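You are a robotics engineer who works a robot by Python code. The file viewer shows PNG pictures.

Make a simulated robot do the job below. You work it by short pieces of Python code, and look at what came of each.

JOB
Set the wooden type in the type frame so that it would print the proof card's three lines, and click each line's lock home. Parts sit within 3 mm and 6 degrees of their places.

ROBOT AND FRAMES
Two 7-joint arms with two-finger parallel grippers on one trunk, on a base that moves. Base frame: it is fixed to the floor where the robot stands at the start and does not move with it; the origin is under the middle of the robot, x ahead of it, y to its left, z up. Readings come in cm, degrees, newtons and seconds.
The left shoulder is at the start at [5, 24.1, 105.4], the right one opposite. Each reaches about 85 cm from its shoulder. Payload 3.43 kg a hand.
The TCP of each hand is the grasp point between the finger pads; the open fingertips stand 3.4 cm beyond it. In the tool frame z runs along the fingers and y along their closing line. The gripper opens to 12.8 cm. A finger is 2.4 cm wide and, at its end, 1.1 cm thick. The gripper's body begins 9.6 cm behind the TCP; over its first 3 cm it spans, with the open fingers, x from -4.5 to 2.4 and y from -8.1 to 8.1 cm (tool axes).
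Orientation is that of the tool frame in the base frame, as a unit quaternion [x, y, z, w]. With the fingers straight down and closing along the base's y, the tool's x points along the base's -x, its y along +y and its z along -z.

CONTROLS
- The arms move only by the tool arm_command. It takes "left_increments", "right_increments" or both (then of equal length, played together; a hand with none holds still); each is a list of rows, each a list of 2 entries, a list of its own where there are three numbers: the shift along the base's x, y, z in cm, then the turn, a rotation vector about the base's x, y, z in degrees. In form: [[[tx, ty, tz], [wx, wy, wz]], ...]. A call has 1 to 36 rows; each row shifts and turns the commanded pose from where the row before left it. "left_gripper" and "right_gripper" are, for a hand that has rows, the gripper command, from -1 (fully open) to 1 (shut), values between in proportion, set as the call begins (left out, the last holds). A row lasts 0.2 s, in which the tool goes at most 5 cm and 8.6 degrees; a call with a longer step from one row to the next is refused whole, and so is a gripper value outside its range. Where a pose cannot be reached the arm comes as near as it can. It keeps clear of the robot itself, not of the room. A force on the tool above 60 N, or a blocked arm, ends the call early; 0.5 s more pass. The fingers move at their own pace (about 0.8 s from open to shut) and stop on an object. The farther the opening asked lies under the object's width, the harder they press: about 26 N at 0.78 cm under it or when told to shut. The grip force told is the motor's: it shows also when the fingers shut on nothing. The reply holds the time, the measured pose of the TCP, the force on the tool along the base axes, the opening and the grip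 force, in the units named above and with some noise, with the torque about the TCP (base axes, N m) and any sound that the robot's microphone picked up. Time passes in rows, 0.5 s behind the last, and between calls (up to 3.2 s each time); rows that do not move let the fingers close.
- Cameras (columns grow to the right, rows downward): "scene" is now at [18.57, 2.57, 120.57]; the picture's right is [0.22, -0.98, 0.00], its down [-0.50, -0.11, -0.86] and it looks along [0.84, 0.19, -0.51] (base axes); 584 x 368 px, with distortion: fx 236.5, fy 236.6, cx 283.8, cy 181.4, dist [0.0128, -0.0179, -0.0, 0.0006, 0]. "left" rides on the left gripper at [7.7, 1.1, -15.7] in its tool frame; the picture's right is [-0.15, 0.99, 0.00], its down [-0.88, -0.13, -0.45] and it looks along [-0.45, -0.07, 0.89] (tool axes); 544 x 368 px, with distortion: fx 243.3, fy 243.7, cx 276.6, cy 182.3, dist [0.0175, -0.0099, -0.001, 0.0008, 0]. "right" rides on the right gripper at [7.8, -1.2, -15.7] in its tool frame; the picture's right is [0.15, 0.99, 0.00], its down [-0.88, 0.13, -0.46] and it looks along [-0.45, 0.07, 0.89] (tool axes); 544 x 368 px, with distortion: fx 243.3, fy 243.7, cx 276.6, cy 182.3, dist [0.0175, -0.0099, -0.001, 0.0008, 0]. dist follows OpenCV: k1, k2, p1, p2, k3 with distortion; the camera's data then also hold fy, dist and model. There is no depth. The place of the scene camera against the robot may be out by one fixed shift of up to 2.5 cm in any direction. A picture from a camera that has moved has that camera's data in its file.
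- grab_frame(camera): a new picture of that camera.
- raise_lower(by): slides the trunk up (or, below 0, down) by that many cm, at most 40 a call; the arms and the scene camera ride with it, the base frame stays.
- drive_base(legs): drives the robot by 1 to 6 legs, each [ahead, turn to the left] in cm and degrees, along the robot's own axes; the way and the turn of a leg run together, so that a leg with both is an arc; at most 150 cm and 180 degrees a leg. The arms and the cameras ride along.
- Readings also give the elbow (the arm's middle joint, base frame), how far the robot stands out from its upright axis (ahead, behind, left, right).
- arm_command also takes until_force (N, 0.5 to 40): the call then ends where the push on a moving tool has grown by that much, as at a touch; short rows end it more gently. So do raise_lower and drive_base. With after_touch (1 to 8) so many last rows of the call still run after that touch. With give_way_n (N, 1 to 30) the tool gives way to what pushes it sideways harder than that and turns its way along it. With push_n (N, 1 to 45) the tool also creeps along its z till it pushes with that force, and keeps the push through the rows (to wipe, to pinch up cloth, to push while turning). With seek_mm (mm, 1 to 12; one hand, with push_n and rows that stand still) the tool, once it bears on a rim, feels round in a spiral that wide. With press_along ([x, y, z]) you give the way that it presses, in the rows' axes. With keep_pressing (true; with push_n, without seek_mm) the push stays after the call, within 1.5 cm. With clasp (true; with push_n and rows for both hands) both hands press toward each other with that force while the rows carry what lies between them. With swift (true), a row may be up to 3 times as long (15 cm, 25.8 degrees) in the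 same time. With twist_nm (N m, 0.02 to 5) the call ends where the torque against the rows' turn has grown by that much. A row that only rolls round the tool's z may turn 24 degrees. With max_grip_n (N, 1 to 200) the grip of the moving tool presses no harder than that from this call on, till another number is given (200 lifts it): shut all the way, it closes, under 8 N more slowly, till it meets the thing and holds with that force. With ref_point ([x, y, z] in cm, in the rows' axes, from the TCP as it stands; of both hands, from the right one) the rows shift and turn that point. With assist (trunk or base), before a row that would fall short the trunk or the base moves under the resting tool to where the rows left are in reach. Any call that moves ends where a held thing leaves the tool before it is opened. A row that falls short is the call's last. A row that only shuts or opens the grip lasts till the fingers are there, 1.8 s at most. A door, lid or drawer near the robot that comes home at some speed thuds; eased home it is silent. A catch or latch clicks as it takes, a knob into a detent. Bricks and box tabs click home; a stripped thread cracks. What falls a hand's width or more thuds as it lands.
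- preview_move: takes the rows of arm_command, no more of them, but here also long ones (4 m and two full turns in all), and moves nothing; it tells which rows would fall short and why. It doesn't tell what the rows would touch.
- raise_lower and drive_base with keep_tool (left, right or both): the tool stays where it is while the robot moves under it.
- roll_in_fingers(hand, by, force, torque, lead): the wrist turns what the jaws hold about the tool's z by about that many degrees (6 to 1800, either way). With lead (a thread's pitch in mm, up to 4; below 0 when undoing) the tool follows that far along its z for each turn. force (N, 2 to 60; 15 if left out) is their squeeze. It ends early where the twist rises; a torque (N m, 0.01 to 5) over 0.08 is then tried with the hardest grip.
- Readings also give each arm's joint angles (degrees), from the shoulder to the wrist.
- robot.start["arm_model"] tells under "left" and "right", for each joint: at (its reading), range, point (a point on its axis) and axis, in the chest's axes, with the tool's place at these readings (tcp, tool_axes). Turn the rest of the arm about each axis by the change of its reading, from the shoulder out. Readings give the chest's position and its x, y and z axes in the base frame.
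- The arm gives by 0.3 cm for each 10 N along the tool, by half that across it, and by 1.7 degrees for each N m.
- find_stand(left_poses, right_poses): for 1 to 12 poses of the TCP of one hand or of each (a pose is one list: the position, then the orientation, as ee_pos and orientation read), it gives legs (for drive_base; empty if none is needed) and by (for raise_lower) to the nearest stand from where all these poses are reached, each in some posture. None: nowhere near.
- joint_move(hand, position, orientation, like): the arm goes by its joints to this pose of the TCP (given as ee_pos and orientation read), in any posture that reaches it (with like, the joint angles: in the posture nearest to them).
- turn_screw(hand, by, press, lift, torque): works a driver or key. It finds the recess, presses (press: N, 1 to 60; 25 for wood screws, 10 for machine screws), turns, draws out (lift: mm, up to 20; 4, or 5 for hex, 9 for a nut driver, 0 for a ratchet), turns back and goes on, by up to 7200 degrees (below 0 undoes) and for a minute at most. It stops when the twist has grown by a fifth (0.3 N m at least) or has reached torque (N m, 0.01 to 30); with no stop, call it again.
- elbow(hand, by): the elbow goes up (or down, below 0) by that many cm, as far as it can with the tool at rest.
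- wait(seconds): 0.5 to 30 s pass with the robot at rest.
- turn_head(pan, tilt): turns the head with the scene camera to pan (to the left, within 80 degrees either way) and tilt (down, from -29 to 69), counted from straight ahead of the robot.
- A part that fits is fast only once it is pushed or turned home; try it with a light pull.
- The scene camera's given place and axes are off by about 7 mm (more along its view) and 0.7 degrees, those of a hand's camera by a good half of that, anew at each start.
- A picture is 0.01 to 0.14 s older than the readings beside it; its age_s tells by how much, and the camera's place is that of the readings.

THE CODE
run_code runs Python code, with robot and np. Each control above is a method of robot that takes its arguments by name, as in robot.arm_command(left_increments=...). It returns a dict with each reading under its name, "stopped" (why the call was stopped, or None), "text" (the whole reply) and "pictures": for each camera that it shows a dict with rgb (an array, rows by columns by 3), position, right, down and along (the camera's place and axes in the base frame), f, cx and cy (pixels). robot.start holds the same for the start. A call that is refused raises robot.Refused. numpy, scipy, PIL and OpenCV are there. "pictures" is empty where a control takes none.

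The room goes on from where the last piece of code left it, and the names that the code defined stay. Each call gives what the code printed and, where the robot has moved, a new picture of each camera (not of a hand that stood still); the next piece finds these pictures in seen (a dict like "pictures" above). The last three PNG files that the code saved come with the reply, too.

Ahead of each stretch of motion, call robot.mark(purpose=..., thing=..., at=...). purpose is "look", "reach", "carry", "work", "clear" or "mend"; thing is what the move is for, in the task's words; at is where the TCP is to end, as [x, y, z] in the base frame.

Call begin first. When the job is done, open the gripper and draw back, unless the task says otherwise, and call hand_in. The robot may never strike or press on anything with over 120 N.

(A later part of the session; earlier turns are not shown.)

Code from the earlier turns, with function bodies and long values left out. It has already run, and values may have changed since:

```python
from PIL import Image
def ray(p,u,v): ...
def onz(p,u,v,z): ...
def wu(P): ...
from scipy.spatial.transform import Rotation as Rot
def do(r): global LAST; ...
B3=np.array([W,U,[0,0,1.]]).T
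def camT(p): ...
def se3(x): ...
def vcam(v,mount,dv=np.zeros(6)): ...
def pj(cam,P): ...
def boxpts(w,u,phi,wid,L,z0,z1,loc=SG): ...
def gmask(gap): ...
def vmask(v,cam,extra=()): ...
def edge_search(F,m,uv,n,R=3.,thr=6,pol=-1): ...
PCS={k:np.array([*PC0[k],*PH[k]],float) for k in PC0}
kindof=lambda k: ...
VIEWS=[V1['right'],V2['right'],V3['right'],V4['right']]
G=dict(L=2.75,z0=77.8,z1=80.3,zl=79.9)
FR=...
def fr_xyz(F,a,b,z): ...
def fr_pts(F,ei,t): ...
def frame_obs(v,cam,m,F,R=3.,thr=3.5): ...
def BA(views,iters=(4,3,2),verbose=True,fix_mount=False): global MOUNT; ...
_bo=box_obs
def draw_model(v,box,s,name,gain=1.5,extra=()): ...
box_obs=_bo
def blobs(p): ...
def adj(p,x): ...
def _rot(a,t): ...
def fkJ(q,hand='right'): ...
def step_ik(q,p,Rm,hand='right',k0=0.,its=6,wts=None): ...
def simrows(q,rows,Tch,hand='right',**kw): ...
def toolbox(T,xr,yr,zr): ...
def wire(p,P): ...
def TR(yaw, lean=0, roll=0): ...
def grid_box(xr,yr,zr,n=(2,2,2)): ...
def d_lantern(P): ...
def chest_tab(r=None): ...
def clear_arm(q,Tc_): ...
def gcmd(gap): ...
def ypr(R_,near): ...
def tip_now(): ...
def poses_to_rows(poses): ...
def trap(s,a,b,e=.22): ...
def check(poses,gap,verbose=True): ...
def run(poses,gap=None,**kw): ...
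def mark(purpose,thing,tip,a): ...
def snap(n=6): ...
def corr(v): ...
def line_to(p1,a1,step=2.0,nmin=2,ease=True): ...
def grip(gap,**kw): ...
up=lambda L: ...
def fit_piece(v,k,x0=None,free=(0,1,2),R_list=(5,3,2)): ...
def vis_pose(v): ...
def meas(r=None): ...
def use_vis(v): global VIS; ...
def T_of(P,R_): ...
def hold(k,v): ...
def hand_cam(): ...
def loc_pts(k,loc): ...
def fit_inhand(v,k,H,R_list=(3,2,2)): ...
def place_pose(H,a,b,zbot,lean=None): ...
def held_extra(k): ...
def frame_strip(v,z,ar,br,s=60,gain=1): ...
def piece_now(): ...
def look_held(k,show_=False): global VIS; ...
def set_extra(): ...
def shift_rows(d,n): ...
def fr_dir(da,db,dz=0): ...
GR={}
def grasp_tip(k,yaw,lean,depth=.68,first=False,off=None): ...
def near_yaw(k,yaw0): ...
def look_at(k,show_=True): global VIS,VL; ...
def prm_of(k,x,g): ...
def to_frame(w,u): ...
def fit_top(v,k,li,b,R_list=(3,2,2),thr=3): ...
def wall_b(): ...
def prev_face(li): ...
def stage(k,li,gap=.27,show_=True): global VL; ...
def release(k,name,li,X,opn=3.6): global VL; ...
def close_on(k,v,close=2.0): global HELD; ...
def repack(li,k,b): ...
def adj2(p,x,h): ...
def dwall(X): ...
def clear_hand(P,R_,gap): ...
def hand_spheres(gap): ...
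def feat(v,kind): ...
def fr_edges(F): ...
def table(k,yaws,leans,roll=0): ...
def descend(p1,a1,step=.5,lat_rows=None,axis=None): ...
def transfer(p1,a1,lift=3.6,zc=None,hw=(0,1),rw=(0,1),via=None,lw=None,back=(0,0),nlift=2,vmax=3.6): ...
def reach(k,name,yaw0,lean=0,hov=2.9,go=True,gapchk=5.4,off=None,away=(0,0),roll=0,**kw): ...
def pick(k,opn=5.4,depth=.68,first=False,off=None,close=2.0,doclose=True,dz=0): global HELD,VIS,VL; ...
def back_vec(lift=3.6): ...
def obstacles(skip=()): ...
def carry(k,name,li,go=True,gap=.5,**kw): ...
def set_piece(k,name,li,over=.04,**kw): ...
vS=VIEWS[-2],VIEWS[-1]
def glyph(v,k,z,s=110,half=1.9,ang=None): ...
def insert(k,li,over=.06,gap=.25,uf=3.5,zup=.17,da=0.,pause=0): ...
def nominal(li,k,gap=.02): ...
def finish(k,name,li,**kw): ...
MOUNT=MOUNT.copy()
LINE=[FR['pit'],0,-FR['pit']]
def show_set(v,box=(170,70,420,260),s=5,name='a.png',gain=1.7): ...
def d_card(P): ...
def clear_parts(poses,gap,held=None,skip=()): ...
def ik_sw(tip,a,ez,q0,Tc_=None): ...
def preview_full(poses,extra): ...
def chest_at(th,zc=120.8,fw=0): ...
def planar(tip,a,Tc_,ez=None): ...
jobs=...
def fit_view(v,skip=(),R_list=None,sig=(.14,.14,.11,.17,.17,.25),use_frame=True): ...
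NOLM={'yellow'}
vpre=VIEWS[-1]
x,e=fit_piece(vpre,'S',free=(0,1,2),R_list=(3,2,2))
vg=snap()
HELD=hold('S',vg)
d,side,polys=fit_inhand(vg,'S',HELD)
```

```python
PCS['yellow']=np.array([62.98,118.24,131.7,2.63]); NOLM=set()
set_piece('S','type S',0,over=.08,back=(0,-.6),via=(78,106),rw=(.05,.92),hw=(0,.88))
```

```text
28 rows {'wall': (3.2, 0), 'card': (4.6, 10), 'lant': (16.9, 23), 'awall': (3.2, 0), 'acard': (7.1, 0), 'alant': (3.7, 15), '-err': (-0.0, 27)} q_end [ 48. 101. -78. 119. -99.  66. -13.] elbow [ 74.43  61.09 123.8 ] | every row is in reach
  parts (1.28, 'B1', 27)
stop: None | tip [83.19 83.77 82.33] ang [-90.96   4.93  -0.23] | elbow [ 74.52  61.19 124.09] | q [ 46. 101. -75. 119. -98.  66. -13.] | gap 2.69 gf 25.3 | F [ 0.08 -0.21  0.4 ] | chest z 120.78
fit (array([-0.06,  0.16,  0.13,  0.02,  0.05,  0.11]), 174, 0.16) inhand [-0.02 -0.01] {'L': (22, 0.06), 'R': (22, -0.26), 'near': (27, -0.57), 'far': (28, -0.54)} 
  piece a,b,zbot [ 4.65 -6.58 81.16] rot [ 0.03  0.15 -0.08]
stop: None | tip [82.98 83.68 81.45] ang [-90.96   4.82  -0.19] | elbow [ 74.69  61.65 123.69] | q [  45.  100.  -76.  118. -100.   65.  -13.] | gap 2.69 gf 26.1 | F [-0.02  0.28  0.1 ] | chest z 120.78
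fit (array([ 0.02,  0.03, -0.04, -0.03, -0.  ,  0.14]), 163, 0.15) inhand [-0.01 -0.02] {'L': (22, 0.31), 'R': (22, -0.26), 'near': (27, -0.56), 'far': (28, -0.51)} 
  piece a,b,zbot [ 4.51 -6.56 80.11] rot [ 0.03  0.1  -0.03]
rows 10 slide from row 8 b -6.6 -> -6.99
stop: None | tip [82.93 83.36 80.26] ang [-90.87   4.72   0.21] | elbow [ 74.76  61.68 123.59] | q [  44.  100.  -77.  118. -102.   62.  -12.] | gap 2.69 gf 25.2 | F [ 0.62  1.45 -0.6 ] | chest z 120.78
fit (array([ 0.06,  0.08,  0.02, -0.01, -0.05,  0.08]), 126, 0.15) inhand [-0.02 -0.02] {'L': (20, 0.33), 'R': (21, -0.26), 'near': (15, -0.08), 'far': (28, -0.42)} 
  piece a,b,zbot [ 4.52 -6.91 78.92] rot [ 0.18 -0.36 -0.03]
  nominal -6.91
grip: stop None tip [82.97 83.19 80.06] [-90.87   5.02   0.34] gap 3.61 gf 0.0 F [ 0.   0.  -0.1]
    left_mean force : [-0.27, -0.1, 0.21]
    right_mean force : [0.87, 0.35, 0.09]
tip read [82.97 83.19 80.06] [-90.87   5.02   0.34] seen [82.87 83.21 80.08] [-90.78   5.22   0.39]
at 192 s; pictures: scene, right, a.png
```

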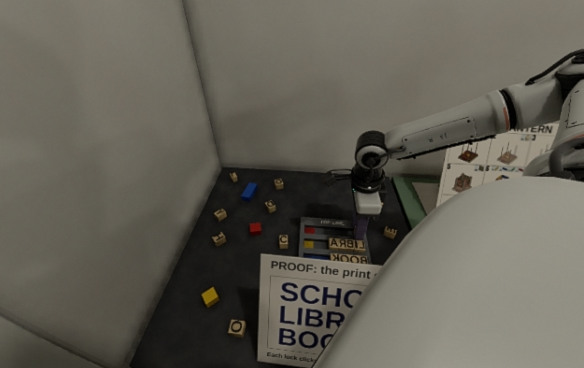

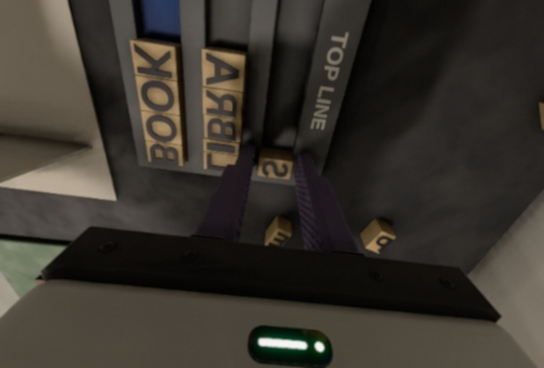

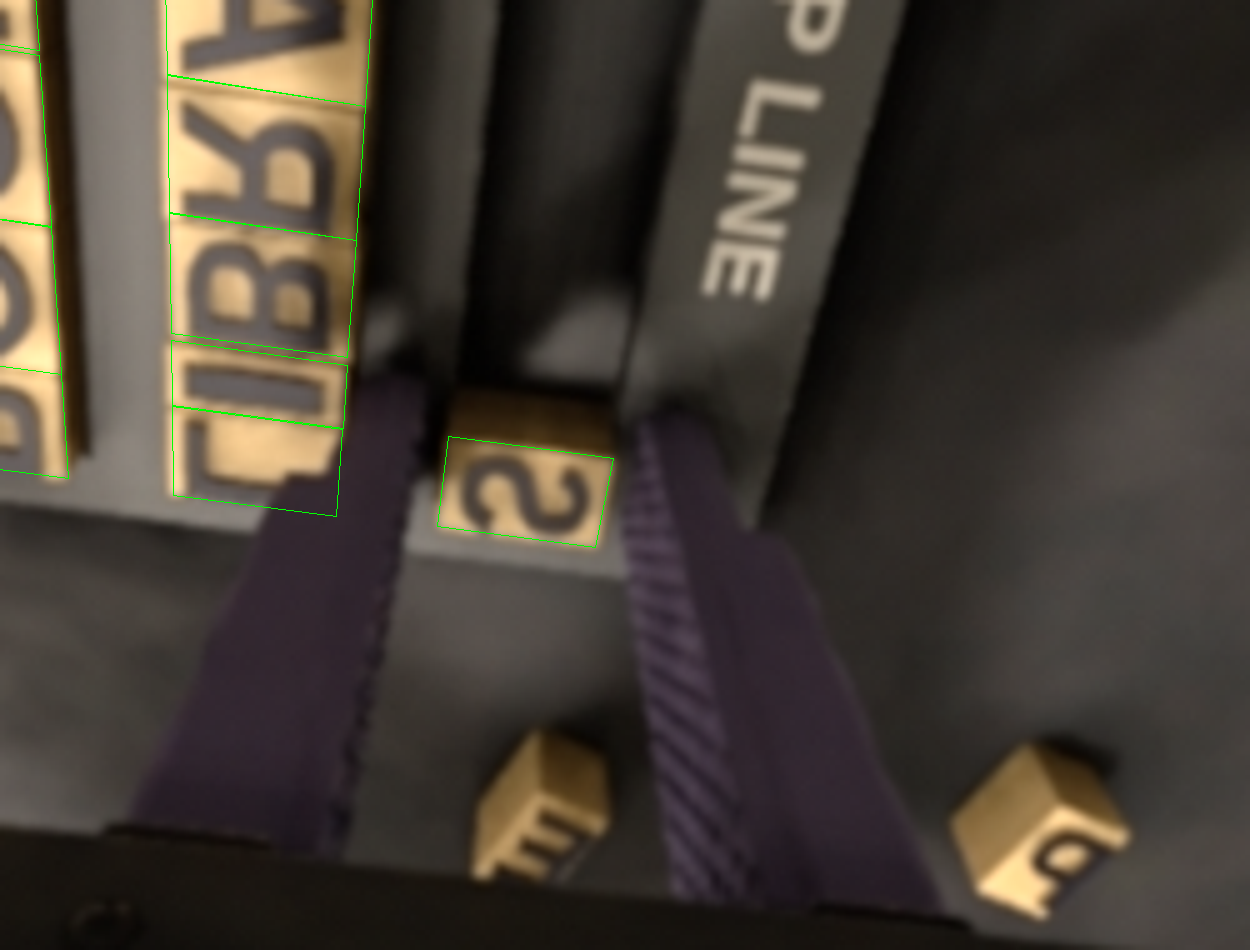

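```python
for lam in (-10,0,10,18):
    out=[]
    for ez in (108,111,114,117,120):
        q,e=ik_sw(grasp_tip('C',96,lam),(96,lam,0),ez,[55,60,-75,110,-110,80,-178]); out.append(f'{ez}:{q[6]:.0f}'+('' if e<.1 else '?'))
    print(lam,out)
for yaw0,lam in ((-264,0),(-264,12),(-84,0)):
    print(yaw0,lam); reach('C','type C',yaw0,lam,go=False,lw=(.1,.8),hw=(0,1),gapchk=5.0)
for ez in (121,124,127):
    q,e=ik_sw(fr_xyz(FR,LINE[0],-4.6,80.1),(-270.8,0,0),ez,[45,100,-77,118,-100,62,165]); print(ez,np.round(q),e)
```

```text
-10 ['108:-181', '111:-179', '114:-177', '117:-175', '120:-174']
0 ['108:-184', '111:-182', '114:-179', '117:-177', '120:-176']
10 ['108:-189', '111:-186', '114:-184', '117:-181', '120:-179']
18 ['108:-194', '111:-191', '114:-189', '117:-186', '120:-184']
-264 0
28 rows {'wall': (19.0, 12), 'card': (7.7, 27), 'lant': (16.4, 4), 'awall': (22.5, 27), 'acard': (4.5, 27), 'alant': (1.7, 23), '-err': (-0.0, 27)} q_end [  20.   54.  -24.  113. -121.  103.  171.] elbow [ 75.85  73.57 103.74] | every row is in reach
  at grip (19.0, 12) (6.9, 28) every row is in reach
-264 12
28 rows {'wall': (16.8, 14), 'card': (8.0, 27), 'lant': (16.4, 4), 'awall': (21.3, 14), 'acard': (9.6, 27), 'alant': (-1.6, 27), '-err': (-0.0, 27)} q_end [   7.   71.  -20.  119. -111.   77.  172.] elbow [ 76.57  66.9  110.47] | every row is in reach
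-84 0
28 rows {'wall': (19.0, 12), 'card': (7.7, 27), 'lant': (16.4, 4), 'awall': (22.5, 27), 'acard': (4.5, 27), 'alant': (1.7, 23), '-err': (-0.0, 27)} q_end [  20.   54.  -24.  113. -121.  103.  171.] elbow [ 75.85  73.57 103.74] | every row is in reach
  at grip (19.0, 12) (6.9, 28) every row is in reach
121 [  78.  101. -107.  118. -103.   63.  165.] 2.2969927816631443e-05
124 [ 40. 100. -74. 118. -99.  56. 167.] 3.851031608468634e-06
127 [  9. 104. -49. 118. -96.  49. 168.] 1.8541237672900916e-05
at 192 s; pictures: scene
```

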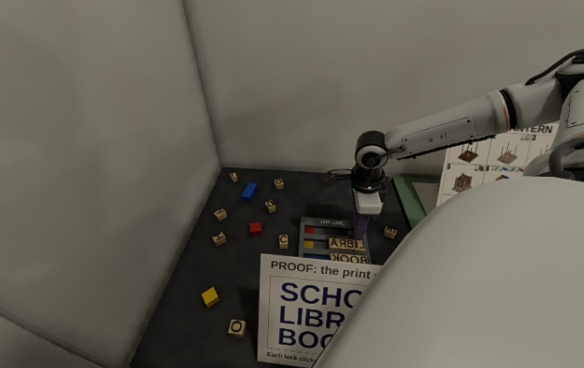

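```python
FLIP=set(['C'])
def near_yaw(k,yaw0):
    y=PCS[k][2]+(90 if k in FLIP else -90); return y+360*np.round((yaw0-y)/360)
PLACE_YAW=-90
def place_pose(H,a,b,zbot,lean=None):
    Tp=T_of(fr_xyz(FR,a,b,zbot),Rot.from_euler('z',FR['th'],degrees=True)); Tt=Tp@np.linalg.inv(H); R_=Rot.from_matrix(Tt[:3,:3])
    return Tt[:3,3]+3.4*Tt[:3,2],ypr(R_,PLACE_YAW)
if reach('C','type C',-84,4,off=.36,gapchk=5.2): print(pick('C',opn=5.2,off=.36))
```

```text
12 rows {'wall': (16.2, 11), 'card': (7.6, 11), 'lant': (16.4, 1), 'awall': (20.6, 11), 'acard': (11.5, 11), 'alant': (3.4, 7), '-err': (-0.0, 11)} q_end [  53.   66.  -67.  110. -107.   89.    1.] elbow [ 80.4   75.08 112.72] | every row is in reach
  at grip (16.2, 11) (6.8, 12) every row is in reach
stop: None | tip [ 78.84 103.02  82.54] ang [-83.95   3.71  -0.38] | elbow [ 80.39  74.57 113.26] | q [  55.   66.  -69.  110. -106.   88.    1.] | gap 3.61 gf 0.1 | F [-1.21  0.14  0.1 ] | chest z 120.83
tip read [ 78.84 103.02  82.54] [-83.95   3.71  -0.38] seen [ 78.92 103.02  82.48] [-83.9    3.91  -0.35]
fit (array([ 0.03, -0.03,  0.02, -0.09, -0.01, -0.09]), 404, 0.17) | piece C [ 78.87 103.15 185.89   2.07] (58, 0.07) was [ 78.88 103.15 186.1    2.09]
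stop: None | tip [ 79.07 102.75  79.37] ang [-84.07   3.79   0.09] | elbow [ 80.12  75.18 111.83] | q [  52.   65.  -71.  108. -110.   84.    0.] | gap 5.21 gf 0.0 | F [-1.01  0.36 -0.3 ] | chest z 120.83
tip read [ 79.07 102.75  79.37] [-84.07   3.79   0.09] seen [ 79.04 102.76  79.28] [-83.95   3.97   0.25]
fit (array([-0.04,  0.11,  0.07, -0.04, -0.06,  0.11]), 316, 0.29) | piece [ 78.88 103.16 186.38   2.08] (82, 0.07) | want tip [ 78.91 102.79  79.38]
grip: stop None tip [ 79.03 102.83  79.31] [-84.07   3.84   0.19] gap 2.69 gf 25.6 F [-0.4  -0.45 -0.2 ]
    left_mean force : [-0.04, 0.01, 0.0]
    right_mean force : [0.0, 0.0, 0.03]
tip read [ 79.03 102.83  79.31] [-84.07   3.84   0.19] seen [ 79.01 102.84  79.21] [-83.95   3.93   0.22]
held [0.41 0.   4.51] inhand [ 0.02 -0.02] {'L': (25, 0.31), 'R': (25, -0.21), 'near': (28, -0.46), 'far': (29, -0.53)}
True
at 198 s; pictures: scene, right, a.png, b.png
```

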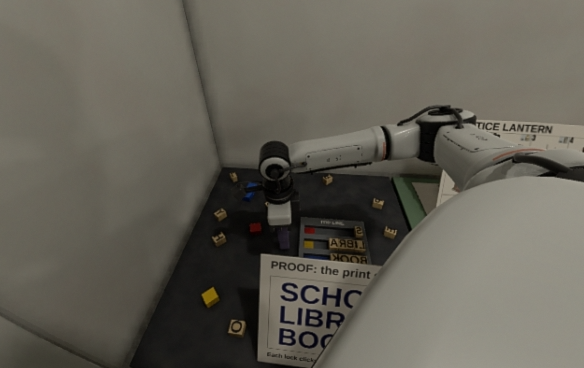

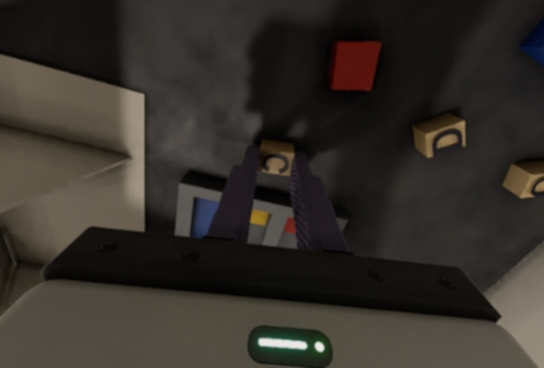

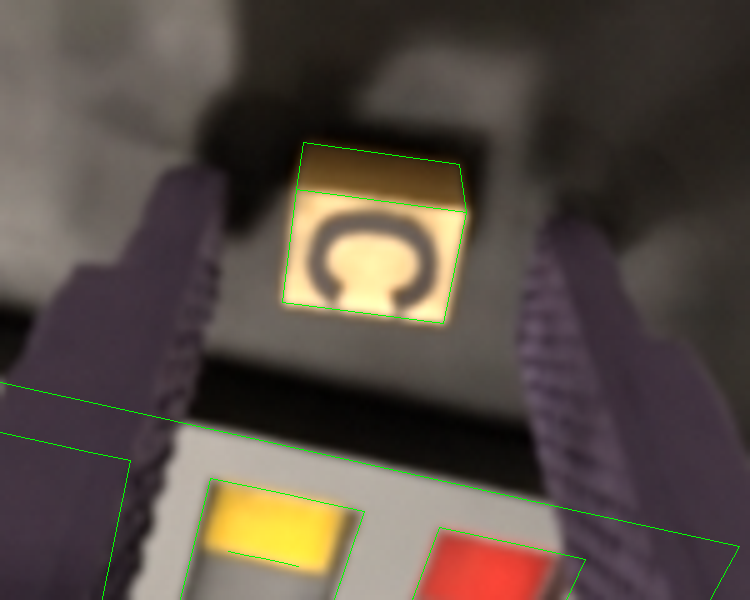

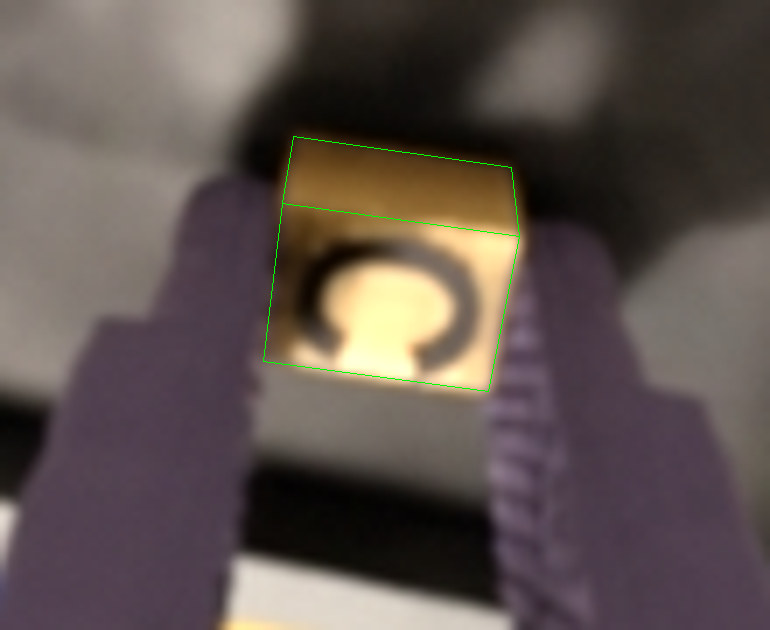

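```python
PLACE_YAW=-270; PCS['C'][3]=2.08
if carry('C','type C',0,rw=(0,.95),hw=(0,.8)): print(stage('C',0))
```

```text
29 rows {'wall': (16.4, 2), 'card': (8.1, 0), 'lant': (9.6, 28), 'awall': (20.8, 0), 'acard': (11.3, 0), 'alant': (3.4, 9), '-err': (-0.0, 28)} q_end [ 44. 105. -76. 120. -95.  54. 163.] elbow [ 73.51  60.39 125.56] | every row is in reach
  parts (0.5, 'S', 28)
stop: None | tip [82.79 85.62 82.3 ] ang [-270.85    3.84   -0.2 ] | elbow [ 73.26  60.25 125.66] | q [ 44. 105. -76. 121. -96.  54. 163.] | gap 2.69 gf 25.0 | F [-0.48 -0.24  0.3 ] | chest z 120.62
fit (array([ 0.08,  0.1 , -0.13, -0.  , -0.08, -0.07]), 161, 0.1) inhand [0.06 0.01] {'L': (25, -0.12), 'R': (13, -0.24), 'near': (28, -0.46), 'far': (23, -0.71)} 
  piece a,b,zbot [ 4.33 -4.45 81.11] rot [ 0.03 -0.13 -0.06]
stop: None | tip [83.11 85.32 81.31] ang [-270.85    3.88   -0.09] | elbow [ 73.74  60.62 125.36] | q [ 44. 104. -78. 119. -96.  52. 163.] | gap 2.69 gf 25.7 | F [ 0.25  0.58 -0.6 ] | chest z 120.62
fit (array([ 0.01,  0.08,  0.06,  0.07, -0.03, -0.07]), 163, 0.12) inhand [0.04 0.01] {'L': (25, -0.21), 'R': (14, -0.27), 'near': (13, -0.93), 'far': (27, -0.61)} 
  piece a,b,zbot [ 4.6  -4.7  80.12] rot [ 0.06 -0.19 -0.11]
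True
at 206 s; pictures: scene, right, a.png
```

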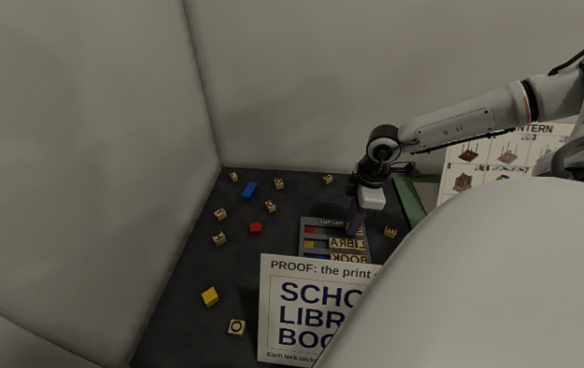

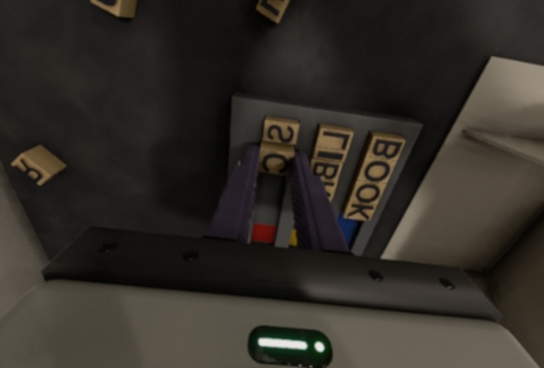

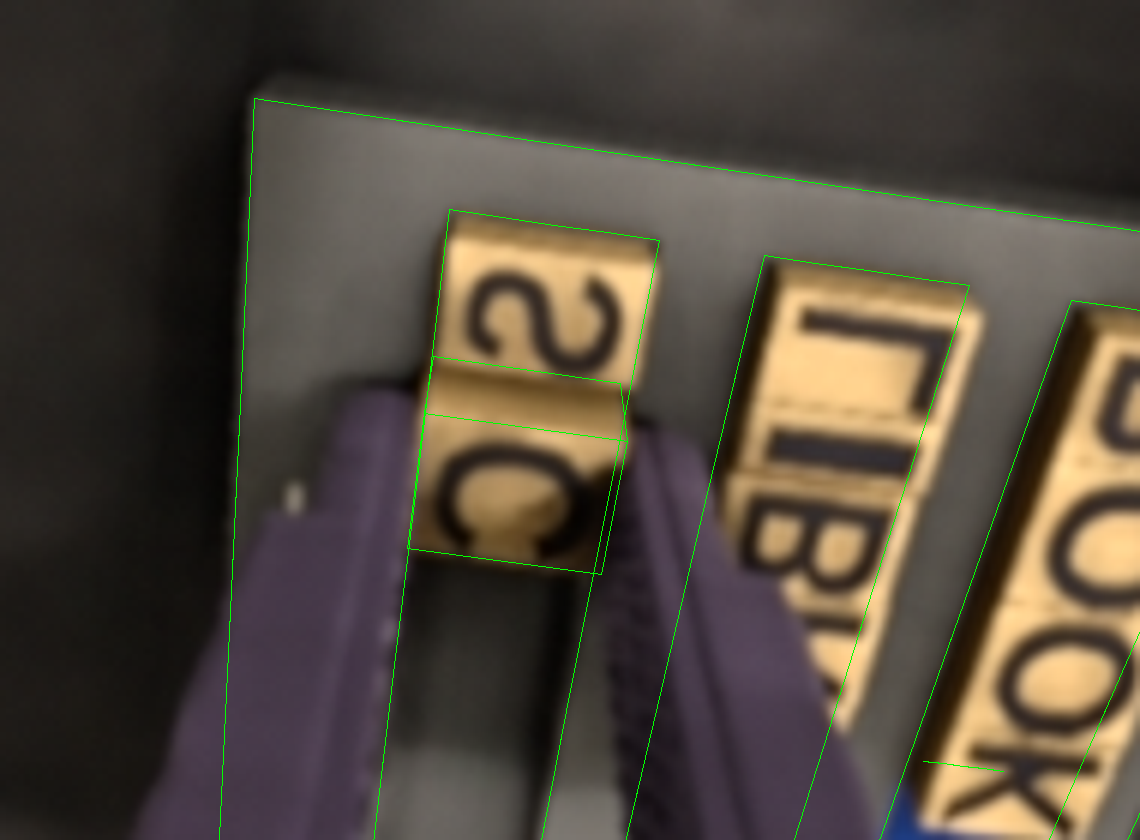

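```python
finish('C','type C',0,over=.08,pause=1)
```

```text
rows 11 slide from row 9 b -4.7 -> -5.05
stop: None | tip [82.96 85.16 80.1 ] ang [-270.76    3.93    0.38] | elbow [ 73.89  60.56 124.93] | q [ 42. 103. -79. 118. -96.  51. 162.] | gap 2.69 gf 26.3 | F [ 0.92  1.19 -0.3 ] | chest z 120.62
fit (array([ 0.06,  0.1 , -0.03,  0.04, -0.05, -0.07]), 155, 0.12) inhand [0.03 0.02] {'L': (25, -0.26), 'R': (12, -0.19), 'near': (2, 0.01), 'far': (28, -0.52)} 
  piece a,b,zbot [ 4.46 -4.92 78.91] rot [ 0.11  0.29 -0.13]
  nominal -4.97
grip: stop None tip [83.01 85.02 80.13] [-270.87    4.04    0.34] gap 3.63 gf 0.0 F [-0.18  0.56  0.  ]
    left_mean force : [-0.21, 0.11, 0.27]
    right_mean force : [0.83, 0.23, 0.18]
tip read [83.01 85.02 80.13] [-270.87    4.04    0.34] seen [82.88 85.08 80.07] [-270.91    3.97    0.31]
at 209 s; pictures: scene, right, a.png
```

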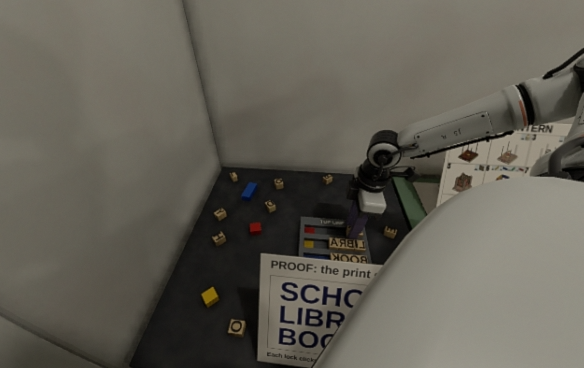

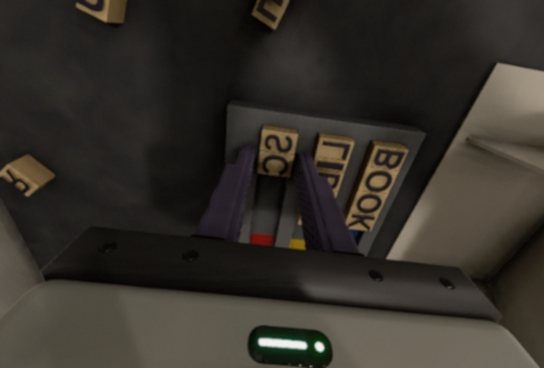

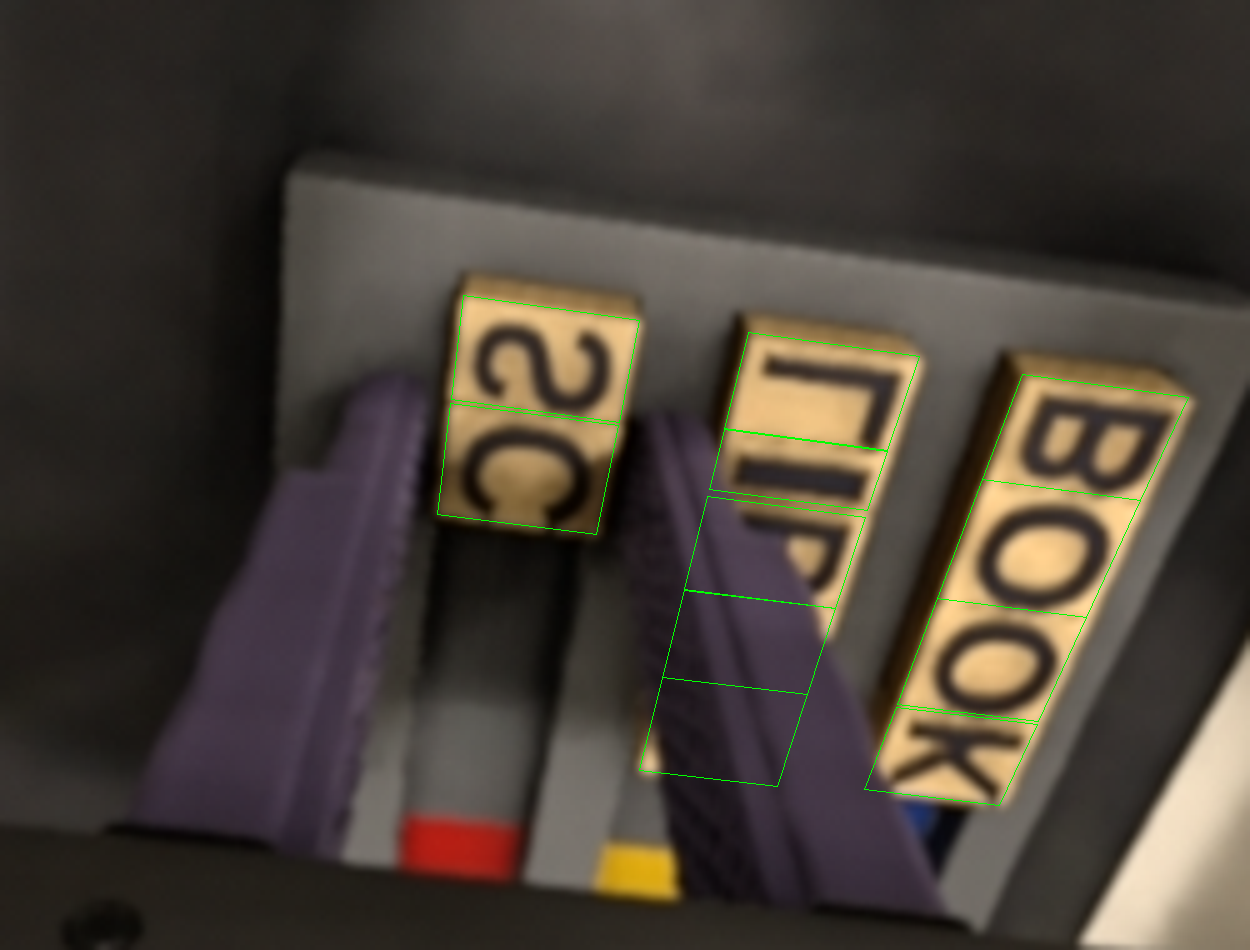

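```python
PLACE_YAW=-90; PCS['H'][3]=2.24
if reach('H','type H',-136,-5,rw=(0,.88),hw=(.05,1),gapchk=5.2): print(pick('H',opn=5.2))
```

```text
23 rows {'wall': (2.4, 22), 'card': (11.1, 0), 'lant': (9.0, 1), 'awall': (6.4, 22), 'acard': (9.5, 22), 'alant': (3.2, 11), '-err': (-0.0, 22)} q_end [  64.   39.  -71.   87. -114.   87.   54.] elbow [ 79.22  89.13 109.97] | every row is in reach
  at grip (2.3, 23) (11.1, 0) every row is in reach
stop: None | tip [ 78.35 120.74  82.42] ang [-135.98   -5.16   -0.09] | elbow [ 79.11  89.   110.4 ] | q [  64.   40.  -73.   87. -114.   86.   55.] | gap 3.63 gf 0.0 | F [-0.01  0.14 -1.  ] | chest z 120.83
tip read [ 78.35 120.74  82.42] [-135.98   -5.16   -0.09] seen [ 78.27 120.76  82.24] [-135.89   -5.05    0.1 ]
fit (array([ 0.01,  0.08,  0.04, -0.  , -0.11, -0.02]), 293, 0.17) | piece H [ 78.23 120.77 -46.22   2.25] (53, 0.06) was [ 78.24 120.78 -45.91   2.24]
stop: None | tip [ 78.42 121.04  79.45] ang [-135.98   -5.16   -0.09] | elbow [ 78.91  89.43 109.16] | q [  62.   38.  -74.   84. -116.   83.   54.] | gap 5.2 gf 0.1 | F [ 0.3  -0.27 -0.1 ] | chest z 120.83
tip read [ 78.42 121.04  79.45] [-135.98   -5.16   -0.09] seen [ 78.33 121.01  79.51] [-135.86   -5.     -0.03]
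fit (array([-0.08,  0.13,  0.05,  0.01,  0.02,  0.05]), 149, 0.18) | piece [ 78.21 120.77 -45.89   2.23] (79, 0.05) | want tip [ 78.44 120.97  79.4 ]
grip: stop None tip [ 78.42 121.04  79.46] [-135.98   -5.16   -0.09] gap 2.7 gf 25.4 F [ 0.33 -0.69  0.5 ]
    left_mean force : [-0.01, -0.03, -0.06]
    right_mean force : [0.11, -0.09, 0.17]
tip read [ 78.42 121.04  79.46] [-135.98   -5.16   -0.09] seen [ 78.36 120.99  79.41] [-135.85   -5.05   -0.02]
held [-0.37  0.    4.71] inhand [-0.02  0.  ] {'L': (24, -0.29), 'R': (17, 0.07), 'near': (27, -0.41), 'far': (22, -0.57)}
True
at 217 s; pictures: scene, right, a.png, b.png
```

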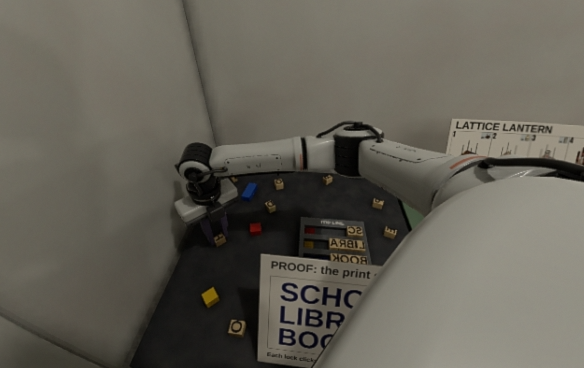

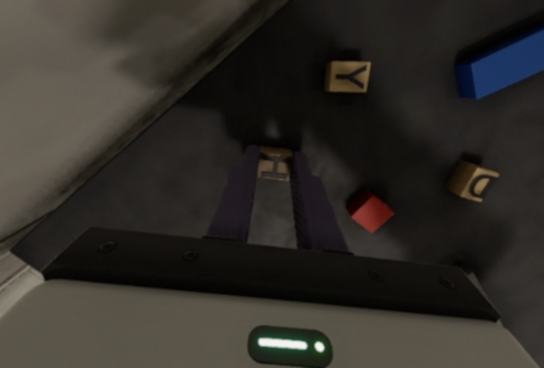

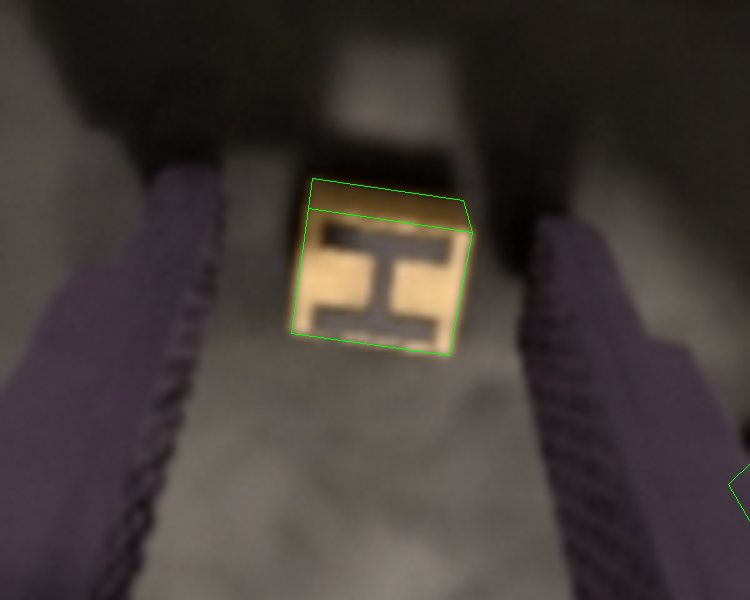

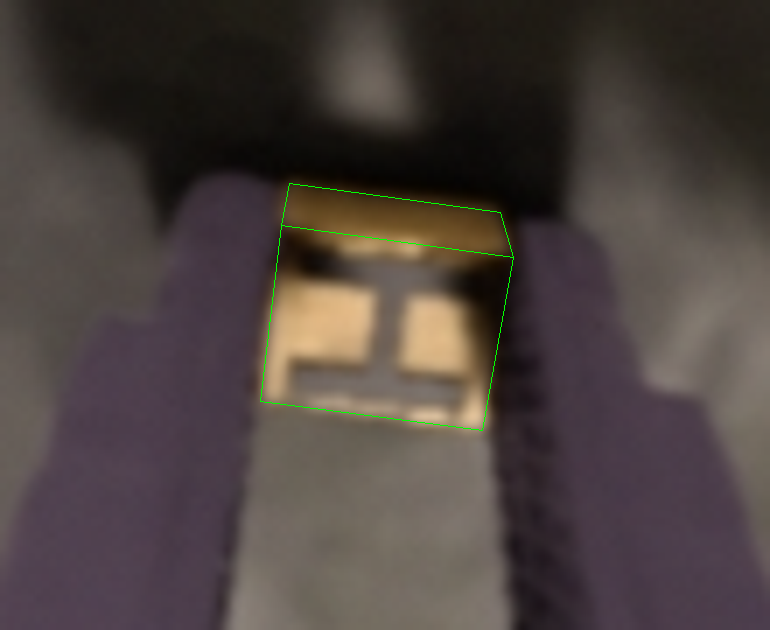

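```python
def set_piece(k,name,li,over=.08,**kw):
    if not carry(k,name,li,**kw): print('!! carry'); return False
    if not stage(k,li,show_=False): print('!! stage'); look_held(k,True); return False
    X,_=piece_now(); return finish(k,name,li,over=over,pause=int(abs(X[0]-LINE[li])>.06))
set_piece('H','type H',0,back=back_vec())
```

```text
19 rows {'wall': (2.3, 0), 'card': (8.8, 7), 'lant': (16.5, 18), 'awall': (6.3, 0), 'acard': (9.4, 0), 'alant': (3.9, 9), '-err': (-0.0, 18)} q_end [ 50. 102. -79. 120. -96.  57. -15.] elbow [ 74.09  60.69 124.09] | every row is in reach
  parts (0.5, 'C', 18)
stop: None | tip [82.99 88.04 82.5 ] ang [-90.97  -5.19  -0.16] | elbow [ 74.23  60.56 123.97] | q [ 49. 102. -78. 120. -96.  56. -15.] | gap 2.7 gf 25.7 | F [ 0.09 -0.35  0.3 ] | chest z 120.51
fit (array([-0.1 ,  0.03, -0.03, -0.03,  0.08, -0.02]), 278, 0.14) inhand [ 0.03 -0.02] {'L': (25, 0.51), 'R': (25, -0.18), 'near': (27, -0.45), 'far': (7, -1.3)} 
  piece a,b,zbot [ 4.5 -2.2 81.1] rot [ 0.14  0.21 -0.24]
stop: None | tip [83.02 87.54 81.39] ang [-91.12  -5.19  -0.17] | elbow [ 74.36  60.96 123.55] | q [ 48. 102. -79. 119. -96.  55. -16.] | gap 2.7 gf 25.5 | F [-0.58 -0.96  0.3 ] | chest z 120.51
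fit (array([ 0.04, -0.02, -0.12, -0.05, -0.02, -0.03]), 279, 0.12) inhand [ 0.03 -0.02] {'L': (22, 0.4), 'R': (25, -0.19), 'near': (27, -0.46), 'far': (5, -1.52)} 
  piece a,b,zbot [ 4.49 -2.53 80.11] rot [ 0.1   0.19 -0.31]
rows 10 slide from row 8 b -2.53 -> -2.87
stop: None | tip [82.98 87.33 80.33] ang [-90.59  -4.88   0.35] | elbow [ 74.55  61.04 123.5 ] | q [ 47. 101. -80. 118. -98.  53. -15.] | gap 2.7 gf 25.4 | F [-0.56  1.03 -0.3 ] | chest z 120.51
fit (array([ 0.01,  0.08, -0.09,  0.01, -0.01,  0.08]), 254, 0.12) inhand [-0.04 -0.02] {'L': (22, 0.28), 'R': (25, -0.06), 'near': (27, -0.46), 'far': (0, None)} 
  piece a,b,zbot [ 4.55 -2.79 78.95] rot [-0.24 -0.31  0.17]
  nominal -2.79
grip: stop None tip [83.   87.27 80.33] [-90.59  -4.88   0.35] gap 3.63 gf 0.0 F [ 0.1  -0.49  0.4 ]
    left_mean force : [-0.18, -0.01, -0.12]
    right_mean force : [0.08, 0.45, 0.61]
tip read [83.   87.27 80.33] [-90.59  -4.88   0.35] seen [82.99 87.25 80.29] [-90.6   -4.84   0.33]
at 226 s; pictures: scene, right, a.png
```

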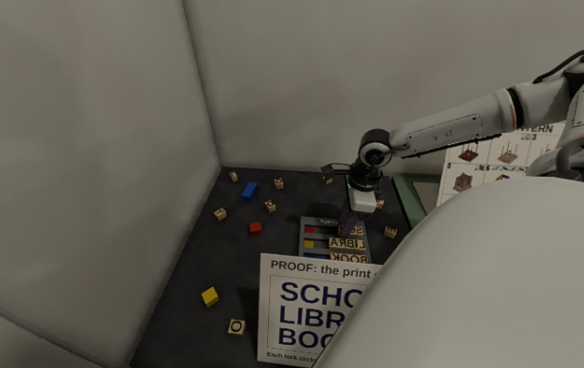

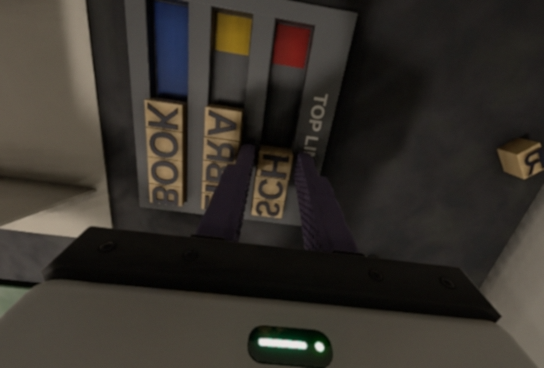

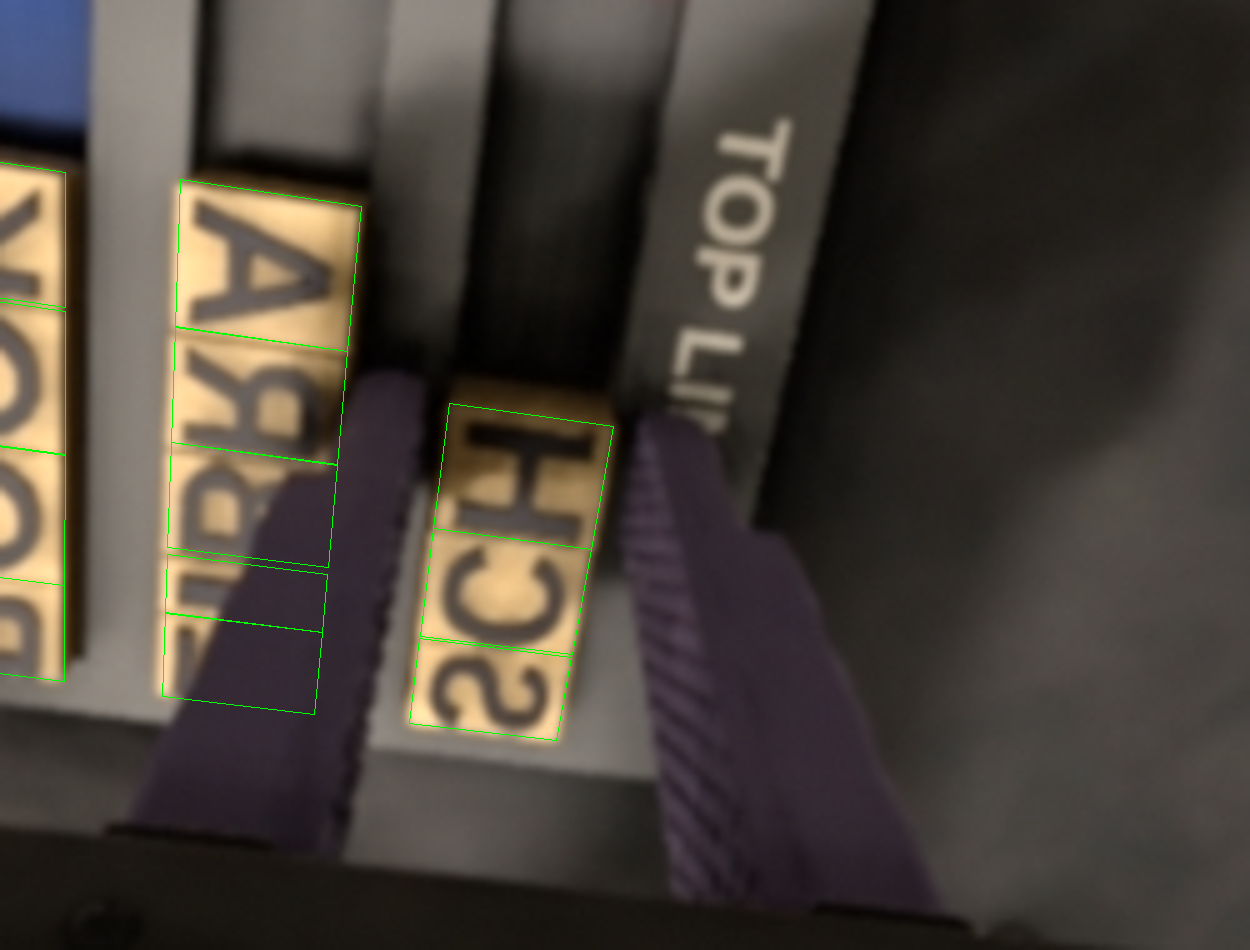

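```python
def spline_path(keys,vmax=3.4,wmax=8.3):
    """keys: list of (tip, angles); smooth path from the present pose through them, eased at both ends"""
    from scipy.interpolate import PchipInterpolator
    p0,a0=tip_now(); Y=np.array([np.r_[p0,a0]]+[np.r_[p_,list(a_)+[0]*(3-len(a_))] for p_,a_ in keys],float)
    c=np.maximum(np.linalg.norm(np.diff(Y[:,:3],axis=0),axis=1)/vmax,np.linalg.norm(np.diff(Y[:,3:],axis=0),axis=1)/wmax); t=np.r_[0,np.cumsum(np.maximum(c,.6))]
    f=PchipInterpolator(t,Y)
    for N in range(4,37):
        Z=f(t[-1]*trap(np.arange(1,N+1)/N,0,1,.13)); poses=[(z[:3],z[3:]) for z in Z]; rows=np.array(poses_to_rows(poses))
        if np.linalg.norm(rows[:,0],axis=1).max()<vmax+.3 and np.linalg.norm(rows[:,1],axis=1).max()<8.5: break
    return poses
yaw=near_yaw('O1',-4); lam=12; GR['O1']=(yaw,lam,0); tipO=grasp_tip('O1',yaw,lam,off=-.15); zt_=TR(yaw,lam).as_matrix()[:,2]; hvO=tipO+zt_*3.2/zt_[2]+[0,.5,0]
p0,a0=tip_now()
keys=[(p0+[0,0,2.8],a0),(p0+[-.8,3,6],a0+[3,1,0]),([76,106,89.5],[-55,4,0]),([63,114.5,90],[-20,10,0]),([55.8,113.2,87],[yaw,lam,0]),(hvO,[yaw,lam,0])]
poses=spline_path(keys); check(poses,3.6)
for (t_,a_) in poses:
    R_=TR(*a_); print(np.round(t_,1),np.round(a_),round(clear_hand(t_-3.4*R_.as_matrix()[:,2],R_,3.6)['card'],1))
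print(clear_hand(tipO-3.4*zt_,TR(yaw,lam),4.4))
```

```text
21 rows {'wall': (9.2, 14), 'card': (1.5, 20), 'lant': (16.0, 0), 'awall': (9.3, 14), 'acard': (3.8, 20), 'alant': (3.8, 6), '-err': (-0.0, 20)} q_end [  63.   27.  -88.  123. -121.  105.  -28.] elbow [ 76.    94.97 107.66] | every row is in reach
[83.  87.3 80.9] [-91.  -5.   0.] 11.9
[83.  87.3 82.5] [-91.  -5.   0.] 12.3
[82.8 88.1 84.7] [-90.  -5.   0.] 12.2
[82.1 90.5 86.4] [-87.  -4.   0.] 11.6
[81.4 93.  87.3] [-84.  -3.   0.] 10.9
[80.5 95.7 88. ] [-79.  -1.   0.] 10.2
[79.6 98.6 88.6] [-73.  -0.   0.] 9.3
[ 78.5 101.5  89. ] [-67.   1.   0.] 8.4
[ 77.2 104.1  89.3] [-60.   3.   0.] 7.3
[ 75.8 106.3  89.5] [-54.   4.   0.] 6.3
[ 74.  108.4  89.7] [-48.   5.   0.] 5.1
[ 71.7 110.5  89.8] [-41.   7.   0.] 4.6
[ 69.1 112.4  89.9] [-35.   8.   0.] 4.4
[ 66.3 113.8  90. ] [-28.   9.   0.] 4.2
[ 63.7 114.5  90. ] [-22.  10.   0.] 4.6
[ 60.7 114.4  89.7] [-15.  11.   0.] 4.4
[ 57.4 113.9  88.6] [-8. 12.  0.] 4.4
[ 55.8 113.2  87. ] [-5. 12.  0.] 3.9
[ 55.9 112.4  85. ] [-5. 12.  0.] 2.8
[ 56.4 111.7  83.3] [-5. 12.  0.] 1.8
[ 56.7 111.4  82.7] [-5. 12.  0.] 1.5
{'wall': 14.037835889838604, 'card': 0.5523603975270106, 'lant': 40.42714198572916}
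at 226 s; pictures: scene
```

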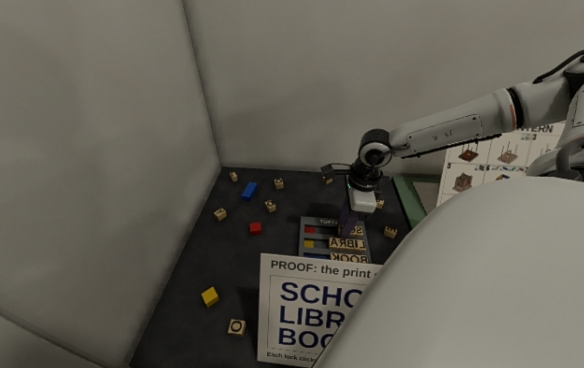

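```python
mark('reach','type O',tipO,[yaw,lam,0])
r=run(poses)
print(clear_arm(np.array(r['right_joint angles']),chest_tab()))
if not r['stopped']:
    r=do(robot.elbow(hand='right',by=9)); print(r['stopped'],tip_now(),np.round(r['right_joint angles']),clear_arm(np.array(r['right_joint angles']),chest_tab()))
    look_at('O1')
```

```text
stop: None | tip [ 56.66 111.3   82.74] ang [-4.53 11.81 -0.01] | elbow [ 76.68  97.15 113.07] | q [  76.   26. -100.  123. -114.   94.  -22.] | gap 3.63 gf 0.0 | F [-0.12 -0.29  0.  ] | chest z 120.77
({'awall': 13.835730110930342, 'acard': 6.723942743245189, 'alant': 24.36228648016835}, array([ 76.94,  96.83, 113.51]))
None (array([ 56.66, 111.29,  82.72]), array([-4.54, 11.86,  0.15])) [  96.   19. -120.  123. -104.   75.  -15.] ({'awall': 13.734400502120906, 'acard': 9.914105710011444, 'alant': 27.593918853667894}, array([ 75.4 , 100.44, 122.86]))
tip read [ 56.66 111.29  82.72] [-4.54 11.86  0.15] seen [ 56.68 111.4   82.83] [-4.58 11.99  0.07]
fit None | piece O1 [ 57.45 110.75  88.38   2.43] (43, 0.14) was [ 57.52 110.87  85.5    2.4 ]
at 231 s; pictures: scene, right, a.png
```

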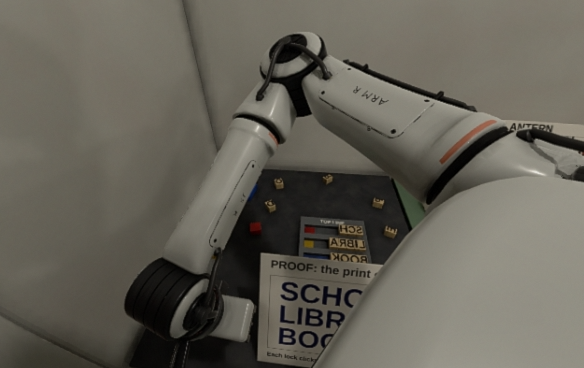

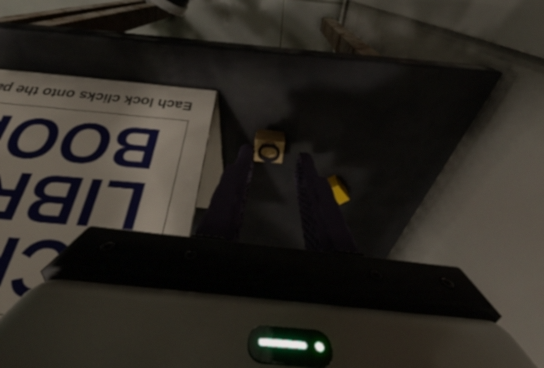

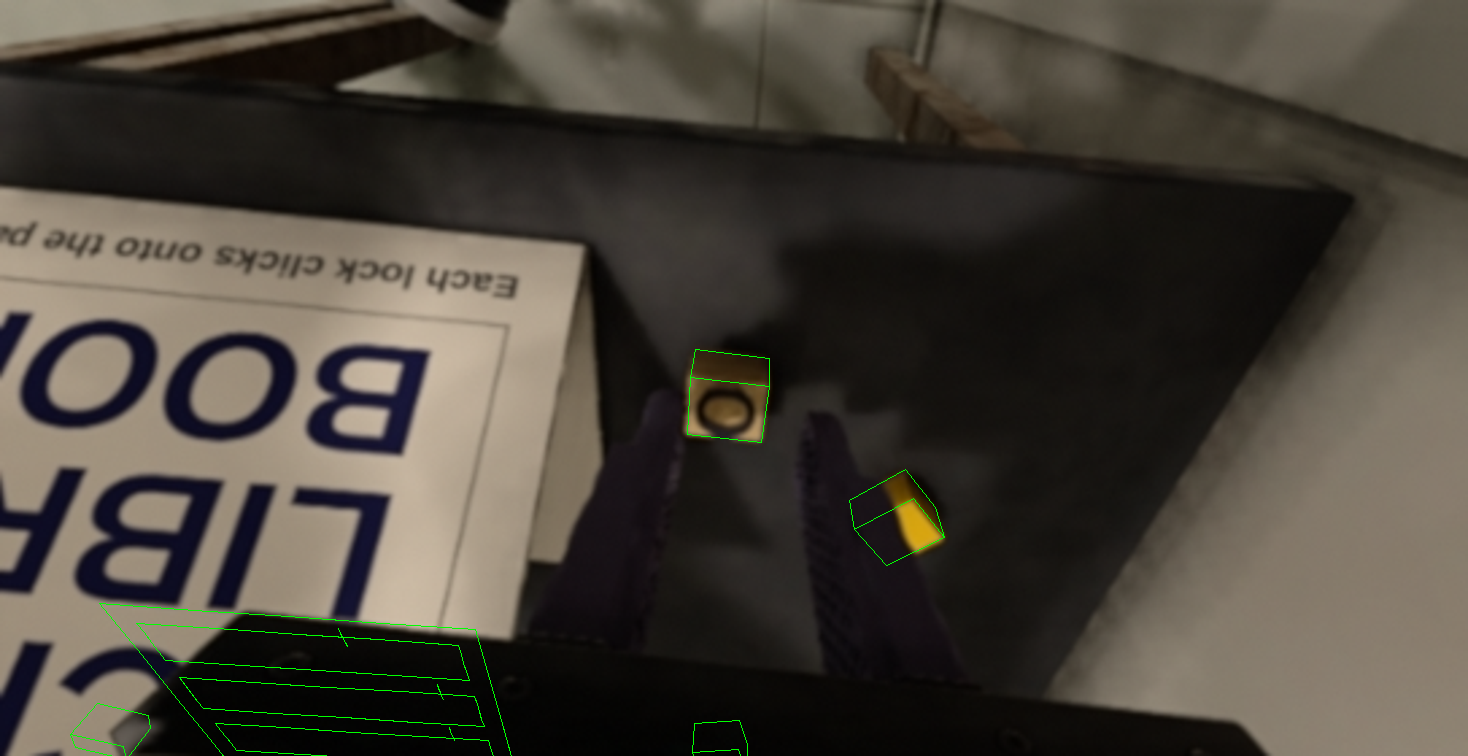

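```python
vc=corr(VL)
for q_,z in (((586,246),78.3),((560,562),78.3)): print(wu(onz(vc,q_[0]/2.7-.5,q_[1]/2.7-.5,z)))
d_=B3.T@ray(vc,514/2.7,636/2.7); o_=wu(vc['position']); n_=np.array([20.2,0,-10.9]); t_=((np.array([52.4,0,78.3])-o_)@n_)/(d_@n_); print('sheet edge',o_+t_*d_)
box_obs=lambda v,cam,m,prm,kind,R=3.,thr=3: _bo(v,cam,m,prm,kind,R,thr)
print(fit_piece(VL,'O1',free=(0,1,2,3),R_list=(3,2,2)),PCS['O1'])
Image.fromarray(glyph(VL,'O1',G['z1'],half=2.4,s=150)).save('a.png')
```

```text
[ 52.6  105.77  78.3 ]
[ 67.73 103.15  78.3 ]
sheet edge [ 58.59 105.87  89.78]
(array([ 57.45, 110.75,  88.59,   2.42]), (47, 0.16)) [ 57.47 110.79  87.42   2.4 ]
at 231 s; pictures: a.png
```

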